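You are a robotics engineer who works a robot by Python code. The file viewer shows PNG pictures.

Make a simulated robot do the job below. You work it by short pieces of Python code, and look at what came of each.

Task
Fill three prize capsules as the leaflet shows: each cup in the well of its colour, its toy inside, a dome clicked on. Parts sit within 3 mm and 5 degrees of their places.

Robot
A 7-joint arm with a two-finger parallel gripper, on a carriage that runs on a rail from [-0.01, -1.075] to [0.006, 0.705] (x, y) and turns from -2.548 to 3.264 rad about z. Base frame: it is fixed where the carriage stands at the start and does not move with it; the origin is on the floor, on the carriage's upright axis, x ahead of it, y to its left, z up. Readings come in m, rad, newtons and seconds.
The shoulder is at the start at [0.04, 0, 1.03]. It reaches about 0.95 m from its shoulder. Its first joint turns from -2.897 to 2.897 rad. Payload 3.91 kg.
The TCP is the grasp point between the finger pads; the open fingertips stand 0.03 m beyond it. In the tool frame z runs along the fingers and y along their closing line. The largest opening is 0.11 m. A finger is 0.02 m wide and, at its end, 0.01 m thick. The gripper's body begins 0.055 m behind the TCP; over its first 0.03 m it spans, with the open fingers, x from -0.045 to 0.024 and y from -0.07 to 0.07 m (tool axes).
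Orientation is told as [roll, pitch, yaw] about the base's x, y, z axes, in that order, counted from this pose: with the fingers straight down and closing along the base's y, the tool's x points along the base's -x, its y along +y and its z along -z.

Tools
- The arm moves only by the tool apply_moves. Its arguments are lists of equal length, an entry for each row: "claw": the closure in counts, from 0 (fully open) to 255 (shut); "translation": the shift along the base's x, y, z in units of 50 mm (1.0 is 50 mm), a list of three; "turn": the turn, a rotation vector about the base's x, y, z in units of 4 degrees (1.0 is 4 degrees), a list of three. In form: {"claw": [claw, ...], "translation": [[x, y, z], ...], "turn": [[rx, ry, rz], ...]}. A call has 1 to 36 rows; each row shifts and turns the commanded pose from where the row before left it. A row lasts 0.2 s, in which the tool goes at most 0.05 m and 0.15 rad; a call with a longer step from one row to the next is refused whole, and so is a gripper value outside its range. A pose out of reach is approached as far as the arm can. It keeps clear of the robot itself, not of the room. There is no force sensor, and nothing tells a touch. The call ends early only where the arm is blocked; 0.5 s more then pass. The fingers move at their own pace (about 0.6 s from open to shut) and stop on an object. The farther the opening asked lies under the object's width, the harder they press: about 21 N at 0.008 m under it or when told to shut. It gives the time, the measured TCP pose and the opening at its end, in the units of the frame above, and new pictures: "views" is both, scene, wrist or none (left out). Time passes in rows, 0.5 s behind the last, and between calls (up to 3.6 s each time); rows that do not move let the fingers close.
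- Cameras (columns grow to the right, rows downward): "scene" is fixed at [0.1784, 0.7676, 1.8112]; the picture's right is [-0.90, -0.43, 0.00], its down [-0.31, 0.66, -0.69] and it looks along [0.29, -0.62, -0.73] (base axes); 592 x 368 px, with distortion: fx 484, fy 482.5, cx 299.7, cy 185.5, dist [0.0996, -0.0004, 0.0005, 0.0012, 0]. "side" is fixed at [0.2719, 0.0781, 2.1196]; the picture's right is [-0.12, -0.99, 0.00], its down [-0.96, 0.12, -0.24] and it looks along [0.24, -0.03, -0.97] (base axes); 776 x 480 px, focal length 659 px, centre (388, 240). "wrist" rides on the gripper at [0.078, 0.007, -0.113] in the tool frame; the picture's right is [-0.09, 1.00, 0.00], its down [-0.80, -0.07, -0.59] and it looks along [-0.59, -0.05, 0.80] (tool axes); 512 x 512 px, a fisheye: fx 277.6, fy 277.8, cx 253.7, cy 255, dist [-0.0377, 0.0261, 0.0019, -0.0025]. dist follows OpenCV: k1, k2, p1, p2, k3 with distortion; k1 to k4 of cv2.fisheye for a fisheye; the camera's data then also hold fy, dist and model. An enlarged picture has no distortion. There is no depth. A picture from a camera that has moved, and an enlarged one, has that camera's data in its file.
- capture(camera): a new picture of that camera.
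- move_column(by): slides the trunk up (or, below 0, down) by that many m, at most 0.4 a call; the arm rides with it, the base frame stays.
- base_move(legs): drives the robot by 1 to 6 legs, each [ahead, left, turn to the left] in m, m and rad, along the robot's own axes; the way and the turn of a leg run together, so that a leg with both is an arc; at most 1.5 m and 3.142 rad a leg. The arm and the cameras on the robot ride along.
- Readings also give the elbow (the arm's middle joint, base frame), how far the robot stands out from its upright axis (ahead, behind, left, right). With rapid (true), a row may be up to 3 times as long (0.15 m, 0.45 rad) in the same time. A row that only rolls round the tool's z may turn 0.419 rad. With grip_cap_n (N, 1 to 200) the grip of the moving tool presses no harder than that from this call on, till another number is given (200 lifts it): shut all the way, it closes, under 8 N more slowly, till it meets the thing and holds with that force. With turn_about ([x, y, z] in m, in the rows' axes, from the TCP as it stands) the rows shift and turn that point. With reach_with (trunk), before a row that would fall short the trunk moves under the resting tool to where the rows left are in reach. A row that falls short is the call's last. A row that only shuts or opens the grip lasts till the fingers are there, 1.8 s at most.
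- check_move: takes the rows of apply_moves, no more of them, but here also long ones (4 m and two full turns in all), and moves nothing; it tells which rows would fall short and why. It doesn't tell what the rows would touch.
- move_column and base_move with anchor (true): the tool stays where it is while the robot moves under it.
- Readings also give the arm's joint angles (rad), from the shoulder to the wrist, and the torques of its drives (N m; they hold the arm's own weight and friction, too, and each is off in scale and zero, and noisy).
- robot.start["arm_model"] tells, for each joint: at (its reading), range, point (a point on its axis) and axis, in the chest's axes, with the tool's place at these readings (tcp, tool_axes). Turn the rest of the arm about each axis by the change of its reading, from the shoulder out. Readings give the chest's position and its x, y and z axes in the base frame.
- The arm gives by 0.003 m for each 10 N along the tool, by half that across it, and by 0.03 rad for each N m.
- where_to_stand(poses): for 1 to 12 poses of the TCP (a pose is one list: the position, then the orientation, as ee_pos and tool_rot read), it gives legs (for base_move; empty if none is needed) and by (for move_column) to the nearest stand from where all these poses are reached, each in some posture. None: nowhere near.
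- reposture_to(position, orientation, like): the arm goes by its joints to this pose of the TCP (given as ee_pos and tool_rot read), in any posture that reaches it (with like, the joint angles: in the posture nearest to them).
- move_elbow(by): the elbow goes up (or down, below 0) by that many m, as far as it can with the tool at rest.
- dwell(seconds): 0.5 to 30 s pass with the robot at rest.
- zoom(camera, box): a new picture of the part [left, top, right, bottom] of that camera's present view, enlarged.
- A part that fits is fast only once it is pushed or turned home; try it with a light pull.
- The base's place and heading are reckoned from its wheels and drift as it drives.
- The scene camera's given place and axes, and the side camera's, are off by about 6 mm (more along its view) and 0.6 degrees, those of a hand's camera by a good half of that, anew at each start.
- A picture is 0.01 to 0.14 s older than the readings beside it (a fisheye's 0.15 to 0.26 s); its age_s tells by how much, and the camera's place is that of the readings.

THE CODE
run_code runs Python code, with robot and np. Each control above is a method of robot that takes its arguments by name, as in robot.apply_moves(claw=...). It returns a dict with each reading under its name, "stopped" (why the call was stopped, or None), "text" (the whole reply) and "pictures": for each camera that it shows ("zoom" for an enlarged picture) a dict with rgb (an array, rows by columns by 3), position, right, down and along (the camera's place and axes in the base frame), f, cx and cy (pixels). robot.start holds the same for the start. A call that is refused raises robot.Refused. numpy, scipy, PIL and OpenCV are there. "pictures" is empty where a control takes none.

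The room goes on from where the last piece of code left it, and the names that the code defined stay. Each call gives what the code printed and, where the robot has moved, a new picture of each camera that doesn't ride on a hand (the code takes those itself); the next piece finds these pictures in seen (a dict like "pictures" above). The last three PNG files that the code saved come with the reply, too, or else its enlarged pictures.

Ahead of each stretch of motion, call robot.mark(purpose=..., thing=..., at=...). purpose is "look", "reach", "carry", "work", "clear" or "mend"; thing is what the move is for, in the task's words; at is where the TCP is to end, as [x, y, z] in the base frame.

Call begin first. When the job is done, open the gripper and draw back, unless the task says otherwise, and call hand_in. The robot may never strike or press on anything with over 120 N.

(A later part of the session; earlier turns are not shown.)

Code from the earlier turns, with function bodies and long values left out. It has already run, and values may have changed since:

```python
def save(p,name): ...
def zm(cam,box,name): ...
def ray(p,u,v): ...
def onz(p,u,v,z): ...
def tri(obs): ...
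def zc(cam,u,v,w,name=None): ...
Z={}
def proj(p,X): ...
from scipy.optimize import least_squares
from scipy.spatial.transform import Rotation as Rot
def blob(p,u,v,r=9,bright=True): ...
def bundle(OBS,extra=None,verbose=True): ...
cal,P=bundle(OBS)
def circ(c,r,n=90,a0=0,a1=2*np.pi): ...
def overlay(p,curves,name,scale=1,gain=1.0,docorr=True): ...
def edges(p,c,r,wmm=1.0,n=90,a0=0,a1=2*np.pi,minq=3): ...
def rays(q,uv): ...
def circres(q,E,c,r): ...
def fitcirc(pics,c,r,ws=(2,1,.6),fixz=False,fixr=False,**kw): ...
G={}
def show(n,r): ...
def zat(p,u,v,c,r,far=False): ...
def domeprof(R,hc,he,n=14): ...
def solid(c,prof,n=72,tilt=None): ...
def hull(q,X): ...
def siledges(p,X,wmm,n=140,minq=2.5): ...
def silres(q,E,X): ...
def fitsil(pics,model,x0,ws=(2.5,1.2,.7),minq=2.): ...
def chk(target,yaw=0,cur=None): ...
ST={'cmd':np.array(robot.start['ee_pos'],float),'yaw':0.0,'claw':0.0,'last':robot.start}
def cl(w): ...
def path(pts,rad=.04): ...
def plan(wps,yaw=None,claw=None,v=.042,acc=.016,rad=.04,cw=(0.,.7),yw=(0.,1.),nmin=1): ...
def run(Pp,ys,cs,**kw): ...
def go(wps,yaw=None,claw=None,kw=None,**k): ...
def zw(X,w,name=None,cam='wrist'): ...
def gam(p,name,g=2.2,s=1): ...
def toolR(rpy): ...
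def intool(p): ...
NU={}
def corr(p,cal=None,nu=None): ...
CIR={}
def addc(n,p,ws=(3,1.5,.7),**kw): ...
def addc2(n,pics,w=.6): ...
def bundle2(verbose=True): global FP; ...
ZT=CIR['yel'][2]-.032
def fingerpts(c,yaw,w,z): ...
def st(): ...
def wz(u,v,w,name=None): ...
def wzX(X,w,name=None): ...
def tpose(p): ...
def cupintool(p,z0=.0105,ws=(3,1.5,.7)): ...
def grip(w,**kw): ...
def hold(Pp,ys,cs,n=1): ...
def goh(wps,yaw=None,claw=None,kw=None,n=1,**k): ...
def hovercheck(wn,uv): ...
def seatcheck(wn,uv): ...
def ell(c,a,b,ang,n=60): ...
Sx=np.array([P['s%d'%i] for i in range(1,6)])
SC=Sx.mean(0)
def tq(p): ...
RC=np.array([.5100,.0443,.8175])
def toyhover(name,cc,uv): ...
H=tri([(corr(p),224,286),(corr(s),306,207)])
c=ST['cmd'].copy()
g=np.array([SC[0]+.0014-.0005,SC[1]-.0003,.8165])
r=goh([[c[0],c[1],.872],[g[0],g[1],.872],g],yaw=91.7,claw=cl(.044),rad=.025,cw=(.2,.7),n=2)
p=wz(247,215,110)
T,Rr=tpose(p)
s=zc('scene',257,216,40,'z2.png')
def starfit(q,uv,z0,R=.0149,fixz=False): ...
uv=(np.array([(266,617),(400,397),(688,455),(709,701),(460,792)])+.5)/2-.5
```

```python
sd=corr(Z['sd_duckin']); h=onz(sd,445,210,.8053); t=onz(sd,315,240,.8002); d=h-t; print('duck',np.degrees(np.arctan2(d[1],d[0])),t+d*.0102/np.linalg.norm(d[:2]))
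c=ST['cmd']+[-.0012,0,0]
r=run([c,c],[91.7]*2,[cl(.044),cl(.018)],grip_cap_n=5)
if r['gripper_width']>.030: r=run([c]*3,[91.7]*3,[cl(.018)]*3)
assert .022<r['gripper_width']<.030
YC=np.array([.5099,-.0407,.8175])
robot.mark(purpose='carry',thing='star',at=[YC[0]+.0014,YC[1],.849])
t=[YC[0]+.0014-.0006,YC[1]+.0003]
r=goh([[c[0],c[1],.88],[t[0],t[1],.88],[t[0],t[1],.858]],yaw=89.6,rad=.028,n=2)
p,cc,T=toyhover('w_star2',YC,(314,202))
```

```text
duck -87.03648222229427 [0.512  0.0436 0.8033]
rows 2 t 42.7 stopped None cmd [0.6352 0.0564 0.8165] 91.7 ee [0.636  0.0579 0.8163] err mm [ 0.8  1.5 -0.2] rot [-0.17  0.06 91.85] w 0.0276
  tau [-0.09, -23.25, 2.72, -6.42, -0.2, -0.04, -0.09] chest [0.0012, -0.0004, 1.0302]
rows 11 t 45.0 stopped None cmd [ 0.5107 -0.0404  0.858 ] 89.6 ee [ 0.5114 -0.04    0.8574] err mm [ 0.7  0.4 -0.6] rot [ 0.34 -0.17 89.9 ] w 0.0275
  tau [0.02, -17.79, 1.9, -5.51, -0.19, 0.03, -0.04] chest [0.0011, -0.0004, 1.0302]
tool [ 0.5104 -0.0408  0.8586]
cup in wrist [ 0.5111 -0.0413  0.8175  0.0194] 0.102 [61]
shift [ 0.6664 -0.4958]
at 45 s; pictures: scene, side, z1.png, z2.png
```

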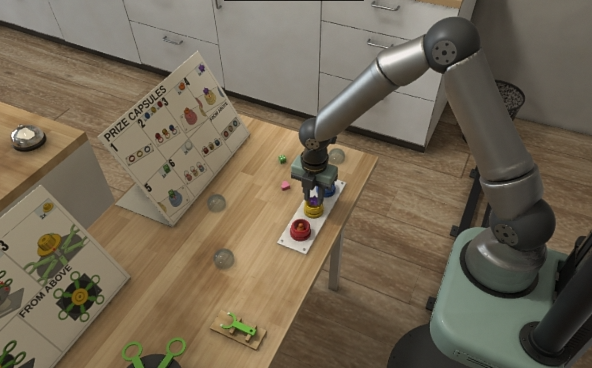

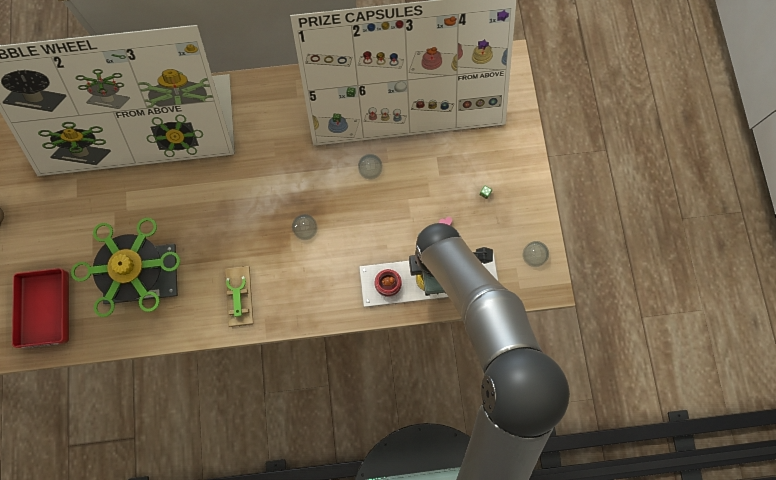

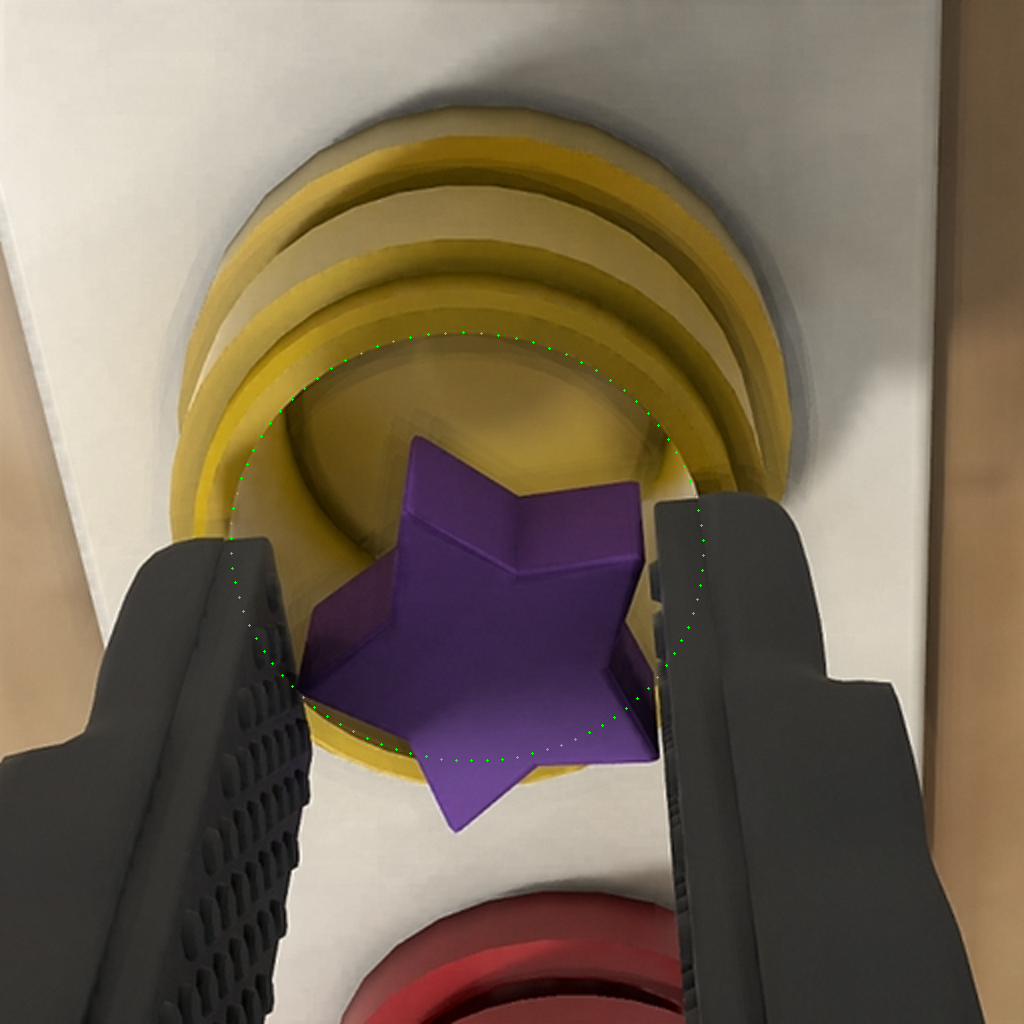

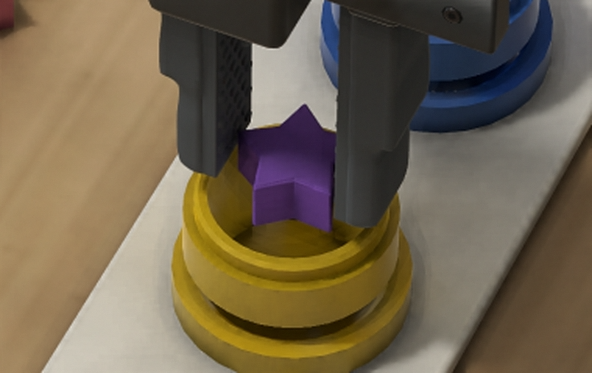

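```python
uv=(np.array([(299,693),(405,511),(643,554),(658,759),(456,832)])+.5)/2-.5
print(starfit(corr(tq(p)),uv,-.0235)); sf=starfit(corr(p),uv,T[2]-.0237,fixz=True); print(sf)
rw=fitcirc([p],CIR['wy'][:3],.0279,fixr=True,fixz=True,ws=(1.5,.8,.6),a0=np.radians(ST['yaw']+110),a1=np.radians(ST['yaw']+250)); show('well',rw)
tg=(cc[:2]+rw[0][:2])/2; sh=tg-sf[0][:2]; print('shift',sh*1000)
assert np.linalg.norm(sh)<.0035
c=ST['cmd']+[sh[0],sh[1],-.0086]; yw=ST['yaw']+np.clip(-.4-sf[1],-2,2)
r=run(*hold(*plan([c],yaw=yw,v=.005,acc=.005),2))
r=run([c,c,c],[yw]*3,[cl(.036)]*3)
st(); p=wz(247,195,130,'z1.png'); s=zc('scene',314,202,50,'z2.png')
```

```text
(array([ 0.0007,  0.0014, -0.0243]), np.float64(-89.49400788791272), np.float64(1.0979129764527897))
(array([ 0.5088, -0.0404,  0.8349]), np.float64(0.24938181196919937), np.float64(0.9078847932628094))
well [ 0.5103 -0.0405  0.7931  0.0279] 0.07 [88]
shift [ 1.8659 -0.5138]
rows 5 t 46.1 stopped None cmd [ 0.5126 -0.0409  0.8494] 88.9506181880308 ee [ 0.5125 -0.0414  0.851 ] err mm [-0.1 -0.5  1.6] rot [-0.17 -0.34 88.92] w 0.0275
  tau [-0.46, -17.74, 2.08, -5.32, -0.2, -0.04, -0.14] chest [0.0012, -0.0004, 1.0302]
rows 3 t 47.3 stopped None cmd [ 0.5126 -0.0409  0.8494] 88.9506181880308 ee [ 0.5125 -0.0414  0.851 ] err mm [-0.1 -0.5  1.6] rot [-0.17 -0.34 88.92] w 0.0353
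  tau [-0.03, -17.86, 1.51, -5.45, -0.22, 0.0, -0.11] chest [0.0012, -0.0004, 1.0302]
at 47 s; pictures: scene, side, z1.png, z2.png
```

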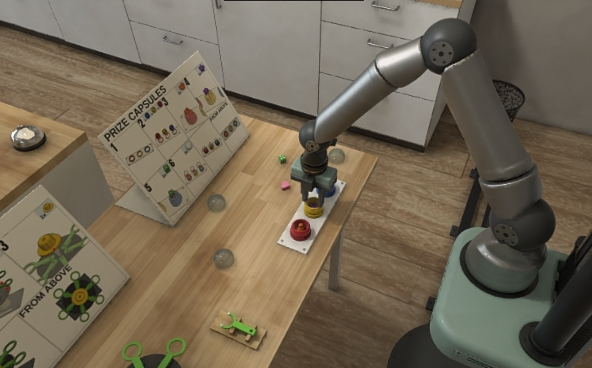

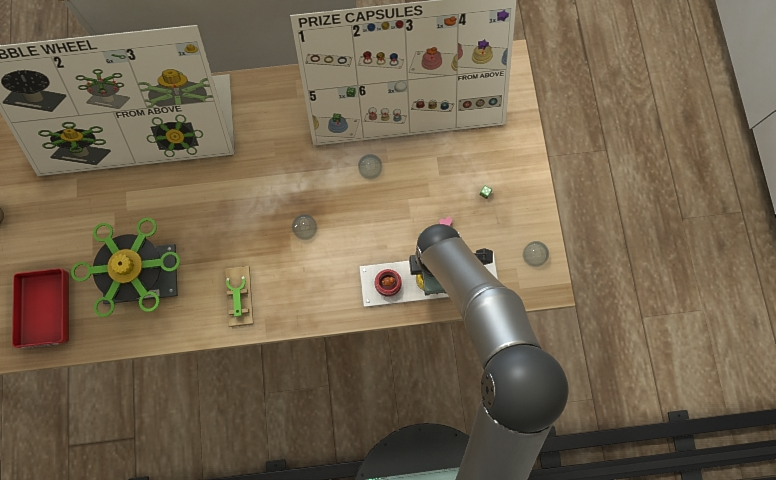

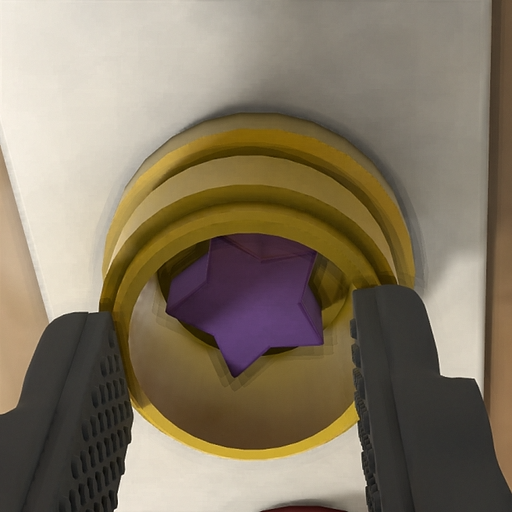

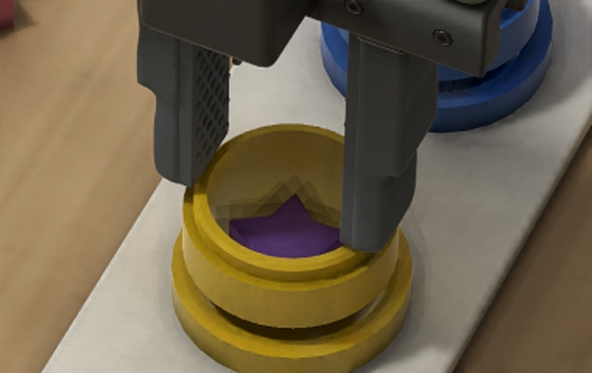

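```python
print(starfit(corr(p),[(165,310),(213,238),(317,253),(323,344),(235,377)],.8005))
c=ST['cmd'].copy(); g=np.array([P['die'][0]-.0005,P['die'][1]-.0003,.8215])
robot.mark(purpose='reach',thing='die',at=list(g))
r=goh([[c[0],c[1],.875],[g[0],g[1],.875],g],yaw=50.85,claw=cl(.038),rad=.028,cw=(.2,.7),yw=(.1,.85),n=2)
st(); p=wz(247,215,110,'z1.png'); Z['w_die']=p; T,Rr=tpose(p); print(T)
Z['sd_starin']=zc('side',429,277,40,'z2.png')
```

```text
(array([ 0.5123, -0.0393,  0.7984]), np.float64(-0.9868370682860124), np.float64(5.436999420459642))
rows 12 t 49.8 stopped None cmd [ 0.6775 -0.1849  0.8215] 50.85 ee [ 0.6795 -0.185   0.822 ] err mm [ 2.  -0.1  0.5] rot [ 0.29  0.11 50.59] w 0.0375
  tau [-0.14, -25.62, 1.22, -7.33, -0.16, 0.02, -0.07] chest [0.0012, -0.0004, 1.0302]
[ 0.6791 -0.1853  0.8217]
at 50 s; pictures: scene, side, z1.png, z2.png
```

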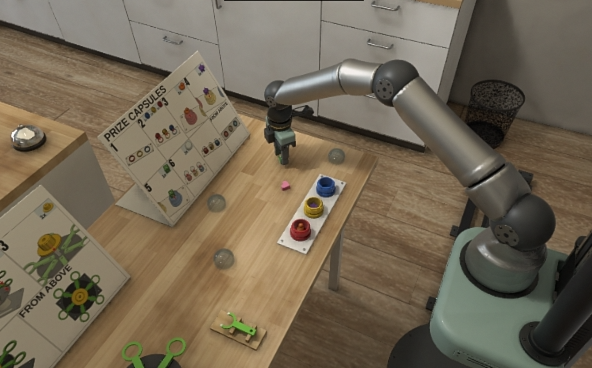

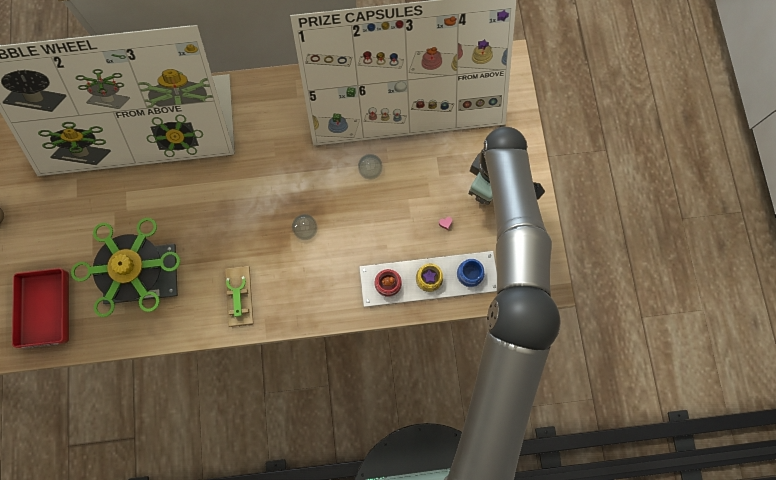

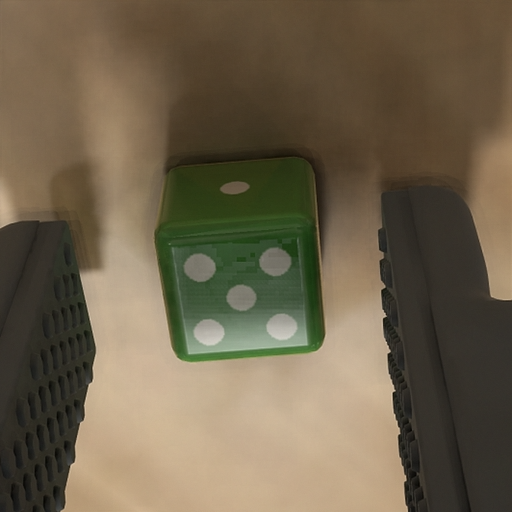

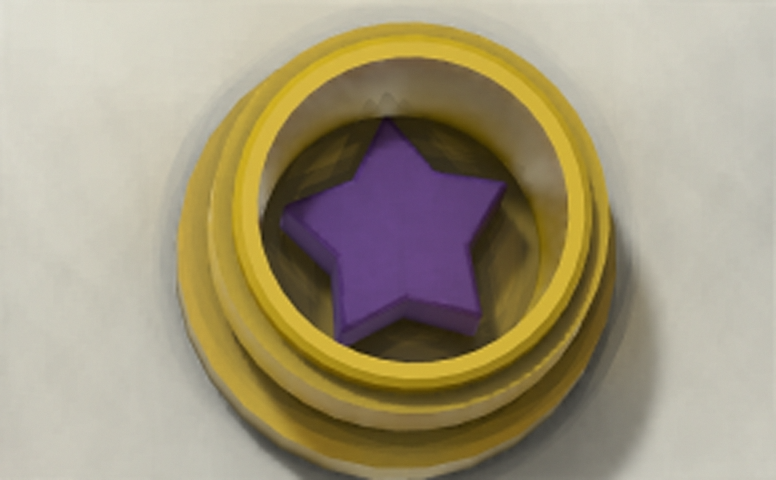

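```python
sd=corr(Z['sd_starin'])
print('star',starfit(sd,[(386,117),(506,183),(480,317),(343,335),(281,214)],.8003,fixz=True))
r_=fitcirc([Z['sd_starin']],YC,.0194,fixr=True,fixz=True); show('ycup',r_)
r_=fitcirc([Z['sd_starin']],CIR['wy'][:3],.0279,fixr=True,fixz=True,ws=(1,.6,.5),a0=np.radians(90),a1=np.radians(270)); show('ywell',r_)
def diefit(q,uv,z0):
    X=np.array([onz(q,u,v,z0) for u,v in uv]); c=X.mean(0); a=np.degrees(np.arctan2(X[:,1]-c[1],X[:,0]-c[0]))
    return c,np.mean(a%90-45),np.linalg.norm(X-c,axis=1).mean()
d=diefit(corr(tq(p)),[(200,267.5),(275,262),(282,327),(209,332)],-.023); print(d)
sh=Rot.from_euler('z',ST['yaw'],degrees=True).apply([d[0][0],d[0][1],0]); print(sh)
c=ST['cmd']+np.clip(sh,-.002,.002)
r=run([c,c],[50.85]*2,[cl(.038),cl(.010)])
assert .016<r['gripper_width']<.022
BC=np.array([.5097,-.1258,.8175])
robot.mark(purpose='carry',thing='die',at=[BC[0],BC[1],.849])
t=[BC[0]-.0006,BC[1]+.0003]
r=goh([[c[0],c[1],.884],[t[0],t[1],.884],[t[0],t[1],.862]],yaw=-90.4,rad=.028,yw=(.1,.97),n=2)
p,cc,T=toyhover('w_die2',BC,(326,181))
```

```text
star (array([ 0.5109, -0.0408,  0.8003]), np.float64(-0.05413729845965465), np.float64(2.9600408692699602))
ycup [ 0.5107 -0.0414  0.8175  0.0194] 0.038 [89]
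ywell [ 0.5099 -0.0408  0.7931  0.0279] 0.039 [84]
(array([-0.0005,  0.0015, -0.023 ]), np.float64(-0.5005032380391583), np.float64(0.006496251463544406))
[-0.0015  0.0005  0.    ]
rows 2 t 51.5 stopped None cmd [ 0.676  -0.1844  0.8215] 50.85 ee [ 0.676  -0.1839  0.8229] err mm [-0.   0.5  1.4] rot [ 0.29  0.   50.59] w 0.0199
  tau [0.02, -25.63, 1.46, -7.28, -0.19, 0.02, -0.16] chest [0.0012, -0.0004, 1.0302]
rows 27 t 57.0 stopped None cmd [ 0.5091 -0.1255  0.862 ] -90.4 ee [ 0.5098 -0.125   0.8622] err mm [0.7 0.5 0.2] rot [  0.06   0.06 -90.41] w 0.0198
  tau [-0.02, -17.87, -1.05, -5.51, -0.24, 0.03, -0.16] chest [0.0012, -0.0004, 1.0303]
tool [ 0.5095 -0.1245  0.8628]
cup in wrist [ 0.5095 -0.1252  0.8175  0.0194] 0.082 [53]
shift [-0.0199 -0.7377]
at 57 s; pictures: scene, side, z1.png, z2.png
```

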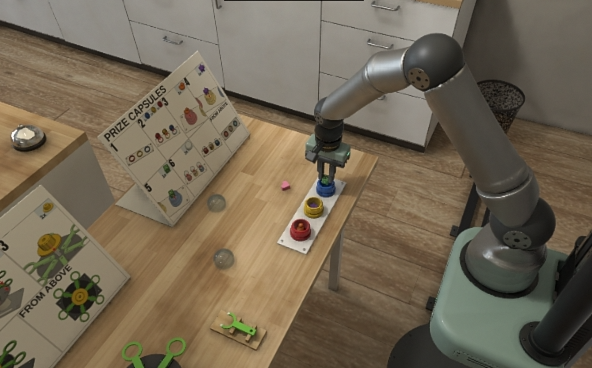

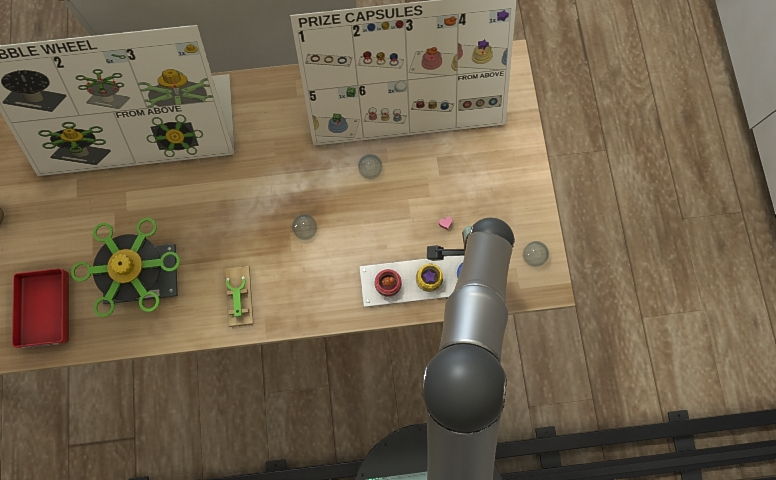

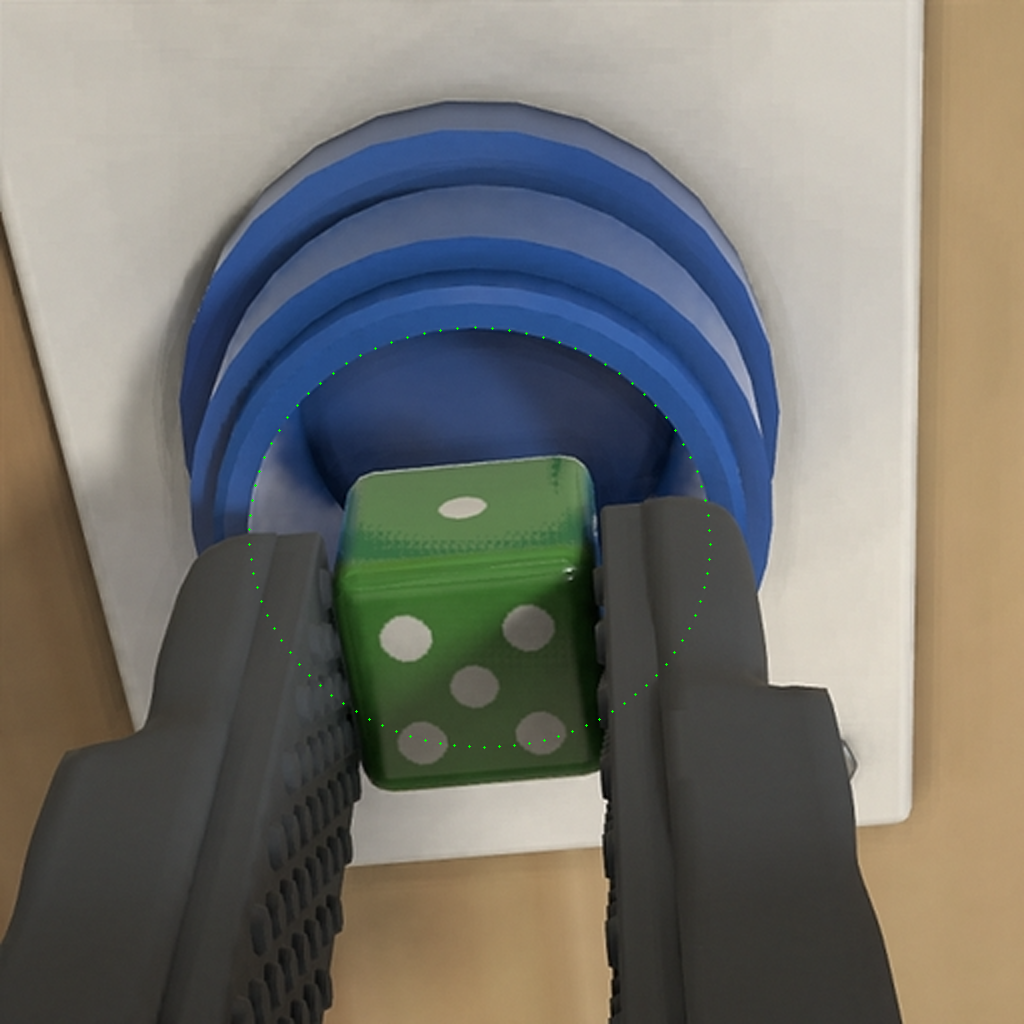

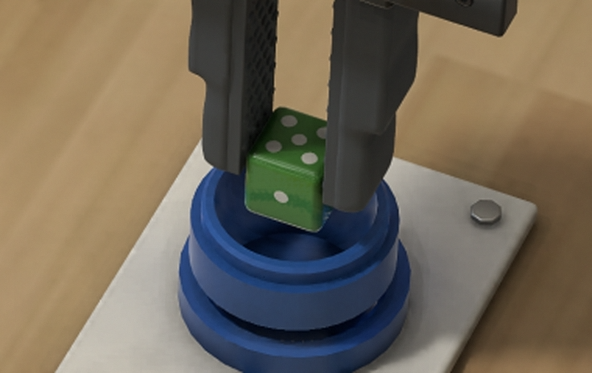

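```python
uv=(np.array([(406,638),(528,628),(541,733),(422,743)])+.5)/2-.5
X,e=tri([(corr(p),*((np.array([474.5,686])+.5)/2-.5)),(corr(zc('scene',326,181,50)),299,139.5)]); print(X,e)
d=diefit(corr(p),uv,X[2]); print(d); sh=cc[:2]-d[0][:2]; print(sh*1000)
assert np.linalg.norm(sh)<.003
c=ST['cmd']+[sh[0],sh[1],-.0130]; yw=ST['yaw']+np.clip(-.4-d[1],-2,2)
r=run(*hold(*plan([c],yaw=yw,v=.006,acc=.005),2))
r=run([c,c,c],[yw]*3,[cl(.029)]*3)
st(); p=wz(247,195,130,'z1.png'); s=zc('scene',326,181,50,'z2.png')
```

```text
[ 0.5097 -0.1256  0.8388] [np.float64(0.00024364165542561033), np.float64(0.0002436416554254872)]
(array([ 0.5095, -0.1259,  0.8388]), np.float64(-0.5244987446639477), np.float64(0.006531725138577275))
[-0.0329  0.6409]
rows 6 t 58.3 stopped None cmd [ 0.5091 -0.1249  0.849 ] -90.27550125533605 ee [ 0.5095 -0.1263  0.8495] err mm [ 0.4 -1.4  0.5] rot [  0.06   0.06 -90.41] w 0.0198
  tau [0.07, -18.53, -1.28, -5.66, -0.18, -0.03, -0.14] chest [0.0012, -0.0004, 1.0303]
rows 3 t 59.3 stopped None cmd [ 0.5091 -0.1249  0.849 ] -90.27550125533605 ee [ 0.5095 -0.1263  0.8496] err mm [ 0.4 -1.4  0.6] rot [  0.06   0.06 -90.41] w 0.0284
  tau [0.03, -18.44, -1.08, -5.54, -0.23, 0.04, -0.12] chest [0.0012, -0.0004, 1.0303]
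at 59 s; pictures: scene, side, z1.png, z2.png
```

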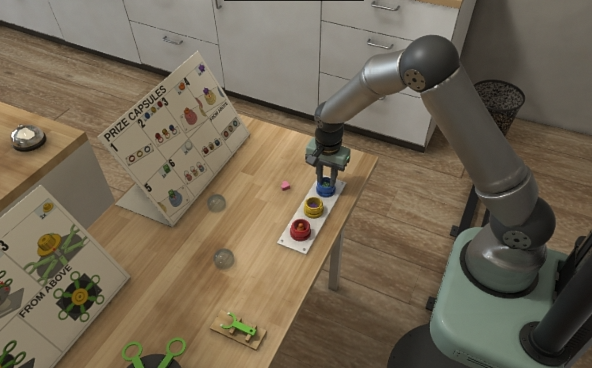

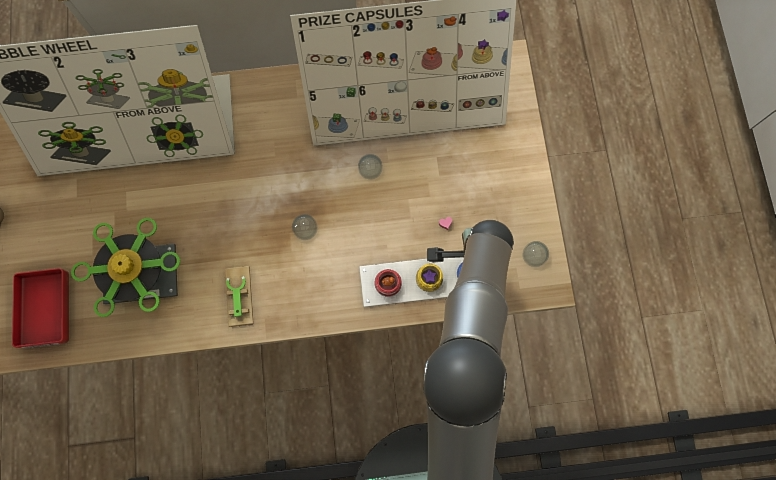

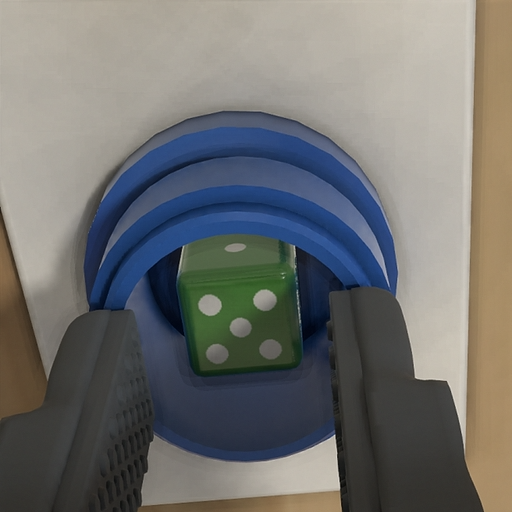

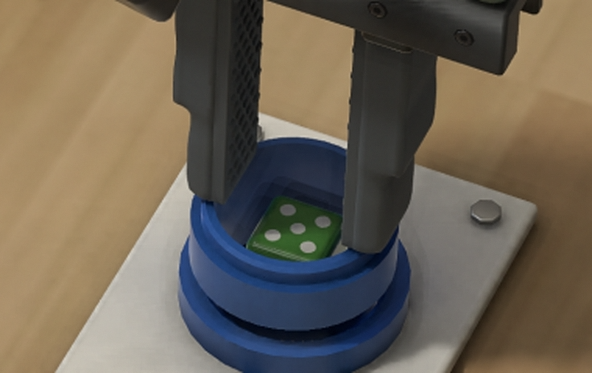

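```python
X,e=tri([(corr(p),240.5,327),(corr(s),297,228)]); print(X,e)
print(diefit(corr(p),[(210,305),(265,300),(270.5,349),(217.5,354)],X[2]))
DP=np.array([.0263,.0145,.0203])*.988
dm=lambda x:solid(x[:3],domeprof(*x[3:]))
Z['sd_d3b']=zc('side',536,253,50); Z['sc_d3b']=zc('scene',336,156,40)
Z['sd_d2b']=zc('side',370,166,50); Z['sc_d2b']=zc('scene',216,203,40)
Z['sd_d1b']=zc('side',304,227,50); Z['sc_d1b']=zc('scene',223,258,40)
for k in ('d3','d2','d1'):
    a=Z['sd_%sb'%k]; c=onz(corr(a),388,240,ZT+.008)
    r=fitsil([a,Z['sc_%sb'%k]],dm,[c[0],c[1],ZT,*DP],ws=(2.5,2,1.2,.7)); show(k,r); G[k]=r[0]
a=dict(robot.start['pictures']['side'],cam='side'); b=dict(robot.start['pictures']['scene'],cam='scene')
print('leaflet',onz(corr(a),313.5,144,ZT),onz(corr(a),505,124,ZT),tri([(corr(a),291.5,15),(corr(b),97,136)]))
```

```text
[ 0.5103 -0.1291  0.8047] [np.float64(0.00024355548490310964), np.float64(0.00024355548490293566)]
(array([ 0.5102, -0.1294,  0.8047]), np.float64(-0.03928332010906921), np.float64(0.00664029786693973))
d3 [ 0.5317 -0.2643  0.7854  0.0258  0.0159  0.011 ] 0.053 [140, 26]
d2 [0.7655 0.0511 0.7778 0.026  0.0142 0.0204] 0.048 [140, 140]
d1 [0.6496 0.2026 0.7782 0.026  0.0141 0.0197] 0.036 [140, 140]
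leaflet [0.8353 0.1669 0.779 ] [ 0.83  -0.253  0.779] (array([0.982 , 0.1644, 1.0431]), [np.float64(0.0007936785430067604), np.float64(0.0007936785430067495)])
at 59 s; pictures: 170_zoom.png, 171_zoom.png, 172_zoom.png
```

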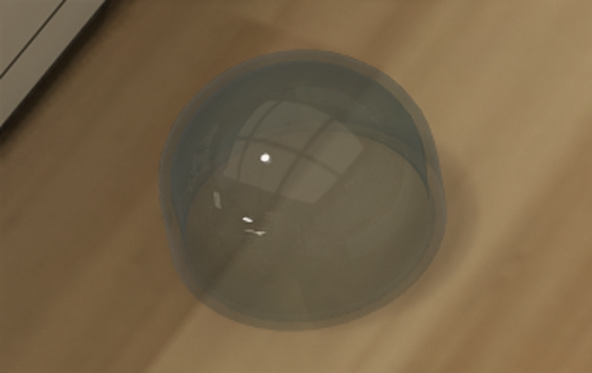

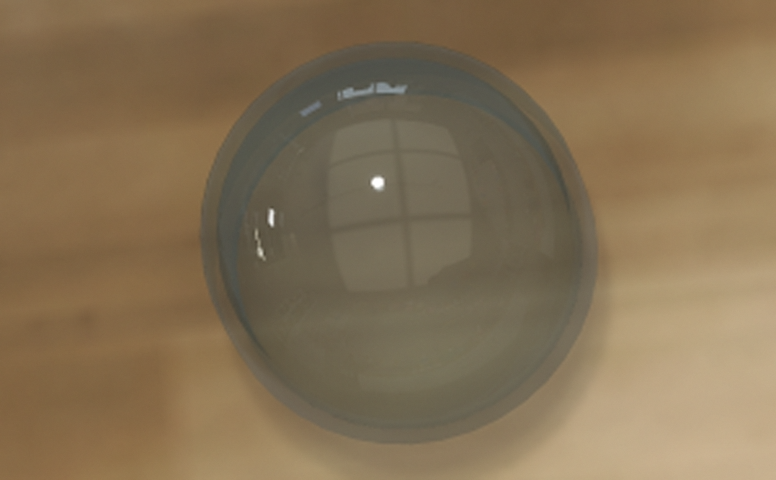

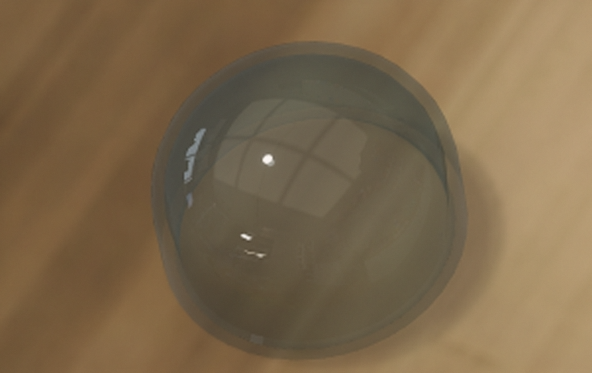

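```python
DP=np.array([.026,.0142,.0201]); dm3=lambda x:solid(x[:3],domeprof(*DP))
r=fitsil([Z['sd_d3b'],Z['sc_d3'],Z['w0_d3']],dm3,[.533,-.267,ZT],ws=(2.5,2,1.2,.7)); show('d3',r); G['d3']=r[0]
c=ST['cmd'].copy(); g=np.array([G['d3'][0]-.0005,G['d3'][1]+.0005,.8125])
robot.mark(purpose='reach',thing='dome',at=list(g))
r=goh([[c[0],c[1],.878],[g[0],g[1],.878],g],yaw=-90.4,claw=cl(.074),rad=.025,cw=(.12,.7),n=2,kw=dict(grip_cap_n=200))
def domeintool(p,z0=-.033):
    q=tq(p); r=fitsil([q],dm3,[0,0,z0],ws=(3,2,1,.6),minq=2); show('dome in tool',r)
    overlay(q,[circ(r[0]+[0,0,z],rr,50) for rr,z in domeprof(*DP,n=3)],'z1.png',1,1.3); return r[0]
st(); p=wz(247,205,170); Z['w_d3']=p; print(tpose(p)[0]); d=domeintool(p)
Z['sd_diein']=zc('side',470,272,40,'z2.png')
```

```text
d3 [ 0.5331 -0.2661  0.7782] 0.058 [140, 140, 140]
rows 11 t 61.6 stopped None cmd [ 0.5326 -0.2656  0.8125] -90.4 ee [ 0.5334 -0.2654  0.8136] err mm [0.8 0.2 1.1] rot [  0.06  -0.06 -90.41] w 0.0744
  tau [0.04, -22.5, -1.54, -5.63, -0.26, -0.09, -0.13] chest [0.0012, -0.0004, 1.0303]
[ 0.5327 -0.2669  0.8137]
dome in tool [-0.0014 -0.0007 -0.0342] 0.059 [140]
at 62 s; pictures: scene, side, z1.png, z2.png
```

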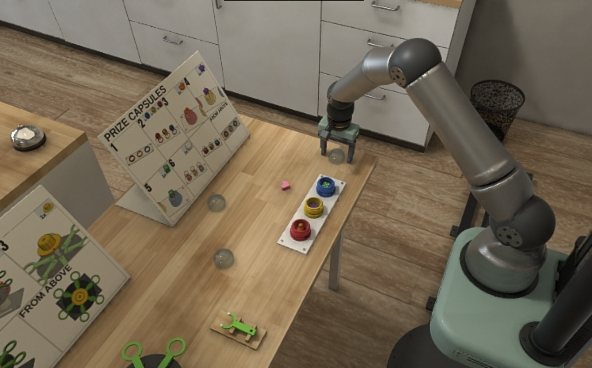

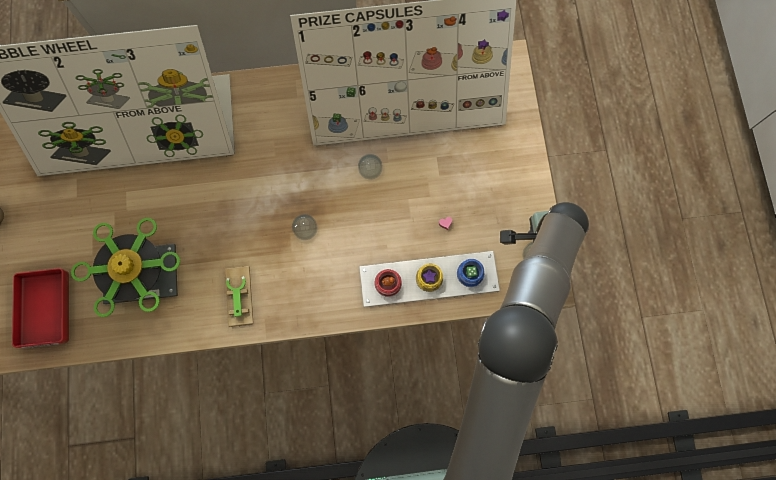

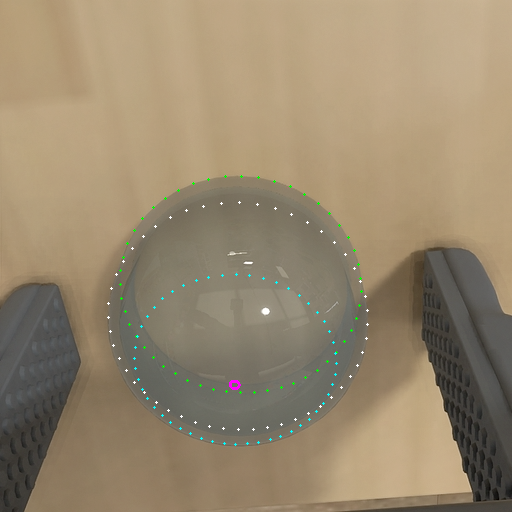

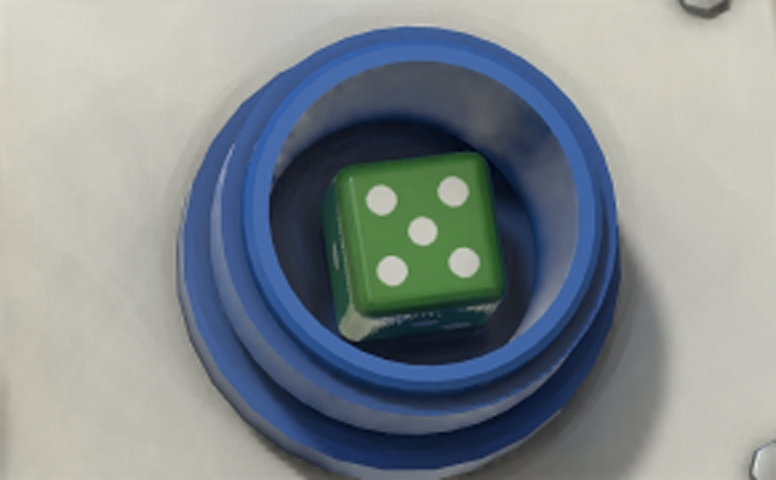

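```python
Z['sc_diein']=zc('scene',326,184,40)
X,e=tri([(corr(Z['sd_diein']),422.5,231),(corr(s),297,228)]); print('die',X,e,diefit(corr(Z['sd_diein']),[(381,200),(453,191.5),(464,262.5),(392,271)],X[2]))
r_=fitcirc([Z['sd_diein'],Z['sc_diein']],BC,.0194,fixr=True); show('bcup',r_); BC=r_[0][:3]
assert np.linalg.norm(X[:2]-BC[:2])<.003
sh=Rot.from_euler('z',ST['yaw'],degrees=True).apply([d[0],d[1],0])
c=ST['cmd']+sh*.8+[0,0,-.0007]
r=run([c,c,c],[ST['yaw']]*3,[cl(.074),cl(.040),cl(.040)])
assert .046<r['gripper_width']<.055
robot.mark(purpose='carry',thing='dome',at=[BC[0],BC[1],.846])
t=[BC[0]-.0004,BC[1]+.0003]
r=goh([[c[0],c[1],.876],[t[0],t[1],.876],[t[0],t[1],.857]],rad=.025,n=2)
def domehover(name,cc,uv):
    st(); p=wz(247,200,170); Z[name]=p; T,Rr=tpose(p); print('tool',T)
    s=zc('scene',*uv,50); Z[name+'s']=s
    return p,s,T
p,s,T=domehover('w_h3',BC,(326,180))
overlay(p,[circ(BC,.0194)],'z1.png',2,1.3); overlay(s,[circ(BC,.0194)],'z2.png',2,1.3);
```

```text
die [ 0.5096 -0.1269  0.807 ] [np.float64(5.9461596807183885e-05), np.float64(5.9461596807148343e-05)] (array([ 0.5095, -0.1269,  0.807 ]), np.float64(-0.23097905739653335), np.float64(0.0065097390351155655))
bcup [ 0.5101 -0.1259  0.8171  0.0194] 0.067 [89, 90]
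rows 3 t 62.5 stopped None cmd [ 0.5321 -0.2645  0.8118] -90.4 ee [ 0.5318 -0.2637  0.8127] err mm [-0.3  0.8  0.9] rot [  0.06  -0.06 -90.41] w 0.0486
  tau [-0.09, -21.9, -1.47, -6.21, -0.22, 0.02, -0.11] chest [0.0012, -0.0004, 1.0303]
rows 10 t 64.6 stopped None cmd [ 0.5097 -0.1256  0.857 ] -90.4 ee [ 0.5095 -0.1241  0.8551] err mm [-0.2  1.5 -1.9] rot [  0.06  -0.06 -90.41] w 0.0486
  tau [-0.08, -18.56, -1.21, -5.79, -0.16, 0.08, -0.12] chest [0.0012, -0.0004, 1.0303]
tool [ 0.5102 -0.1261  0.858 ]
at 65 s; pictures: scene, side, z1.png, z2.png
```

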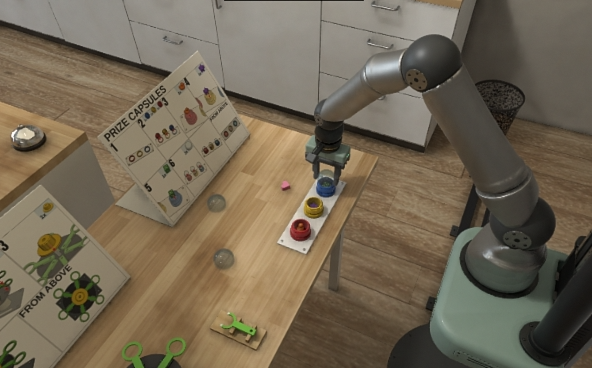

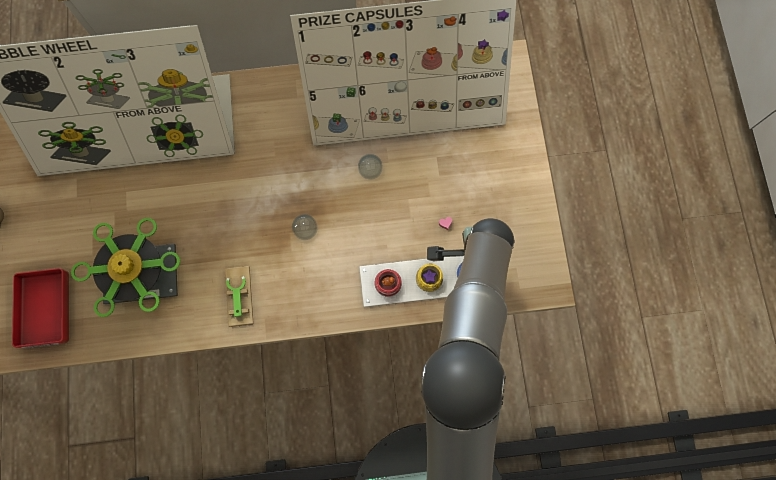

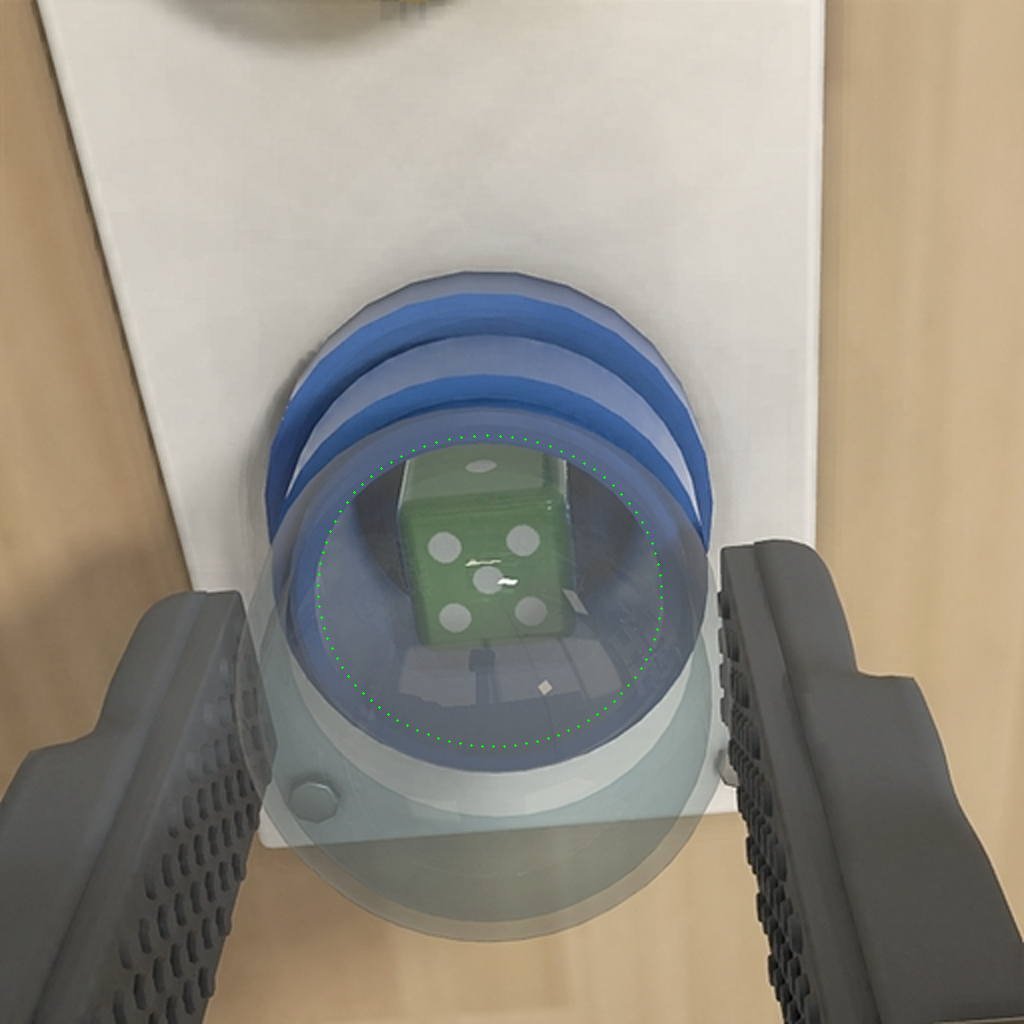

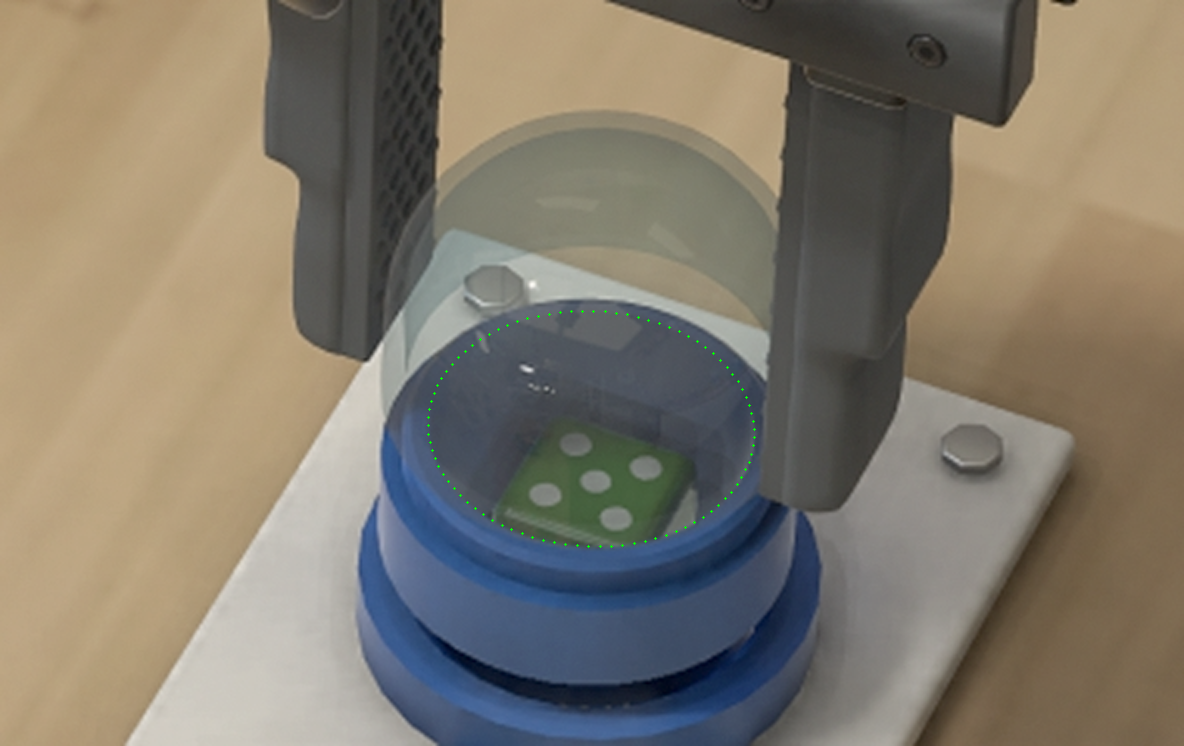

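```python
def resect(p,circles,pts=(),ws=(2.2,1.2,.6)):
    key=p['st']; NU[key]=np.zeros(6)
    for w in ws:
        Es=[edges(p,c[:3],c[3],w,a0=a0,a1=a1,n=60) for c,a0,a1 in circles]
        def f(x):
            q=corr(p,None,{key:x}); res=[circres(q,E,c[:3],c[3])/2e-4 for (c,_,_),E in zip(circles,Es) if len(E)]
            for X,u,v in pts: res.append((proj(q,X)[0]-[u,v])*((X-q['position'])@q['along'])/q['f']/5e-5)
            res+= [x[:3]/.001,x[3:]/.0015]; return np.concatenate(res)
        s_=least_squares(f,NU[key],loss='cauchy',f_scale=1.5,x_scale=1e-3); NU[key]=s_.x
    print('nu',NU[key]*1000,np.median(abs(s_.fun))*.2)
h2=lambda u,v:((u+.5)/2-.5,(v+.5)/2-.5)
a=np.radians(ST['yaw'])
resect(p,[(CIR['wb'],a+np.radians(110),a+np.radians(250))],[(P['b4'],*h2(313,802)),(X,*h2(488,580))])
dmt=lambda x:solid(x[:3],domeprof(*DP),tilt=x[3:5])
x0=[BC[0],BC[1],.823]
r1=fitsil([p,s],dm3,x0,ws=(1.5,1,.6,.4),minq=1.5); show('dome',r1)
r2=fitsil([p,s],dmt,[*r1[0],0,0],ws=(.6,.4),minq=1.5); show('dome tilt',r2)
show('w only',fitsil([p],dm3,r1[0],ws=(.6,.4),minq=1.5)); show('s only',fitsil([s],dm3,r1[0],ws=(.6,.4),minq=1.5))
print('shift',(BC-r1[0])*1000)
cur=[circ(BC,.0194)]+[circ(r1[0]+[0,0,z],rr,50) for rr,z in domeprof(*DP,n=4)]
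overlay(p,cur,'z1.png',2,1.3); overlay(s,cur,'z2.png',2,1.3);
```

```text
nu [-1.066  -0.048   5.5045  0.1021  0.4044 14.2756] 0.06585066624537061
dome [ 0.5096 -0.1262  0.8232] 0.21 [78, 93]
dome tilt [ 0.5096 -0.1258  0.8234  0.0361 -0.0137] 0.187 [80, 97]
w only [ 0.5098 -0.1263  0.8227] 0.138 [77]
s only [ 0.5117 -0.1318  0.8174] 0.122 [93]
shift [ 0.5291  0.3615 -6.1382]
at 65 s; pictures: z1.png, z2.png
```

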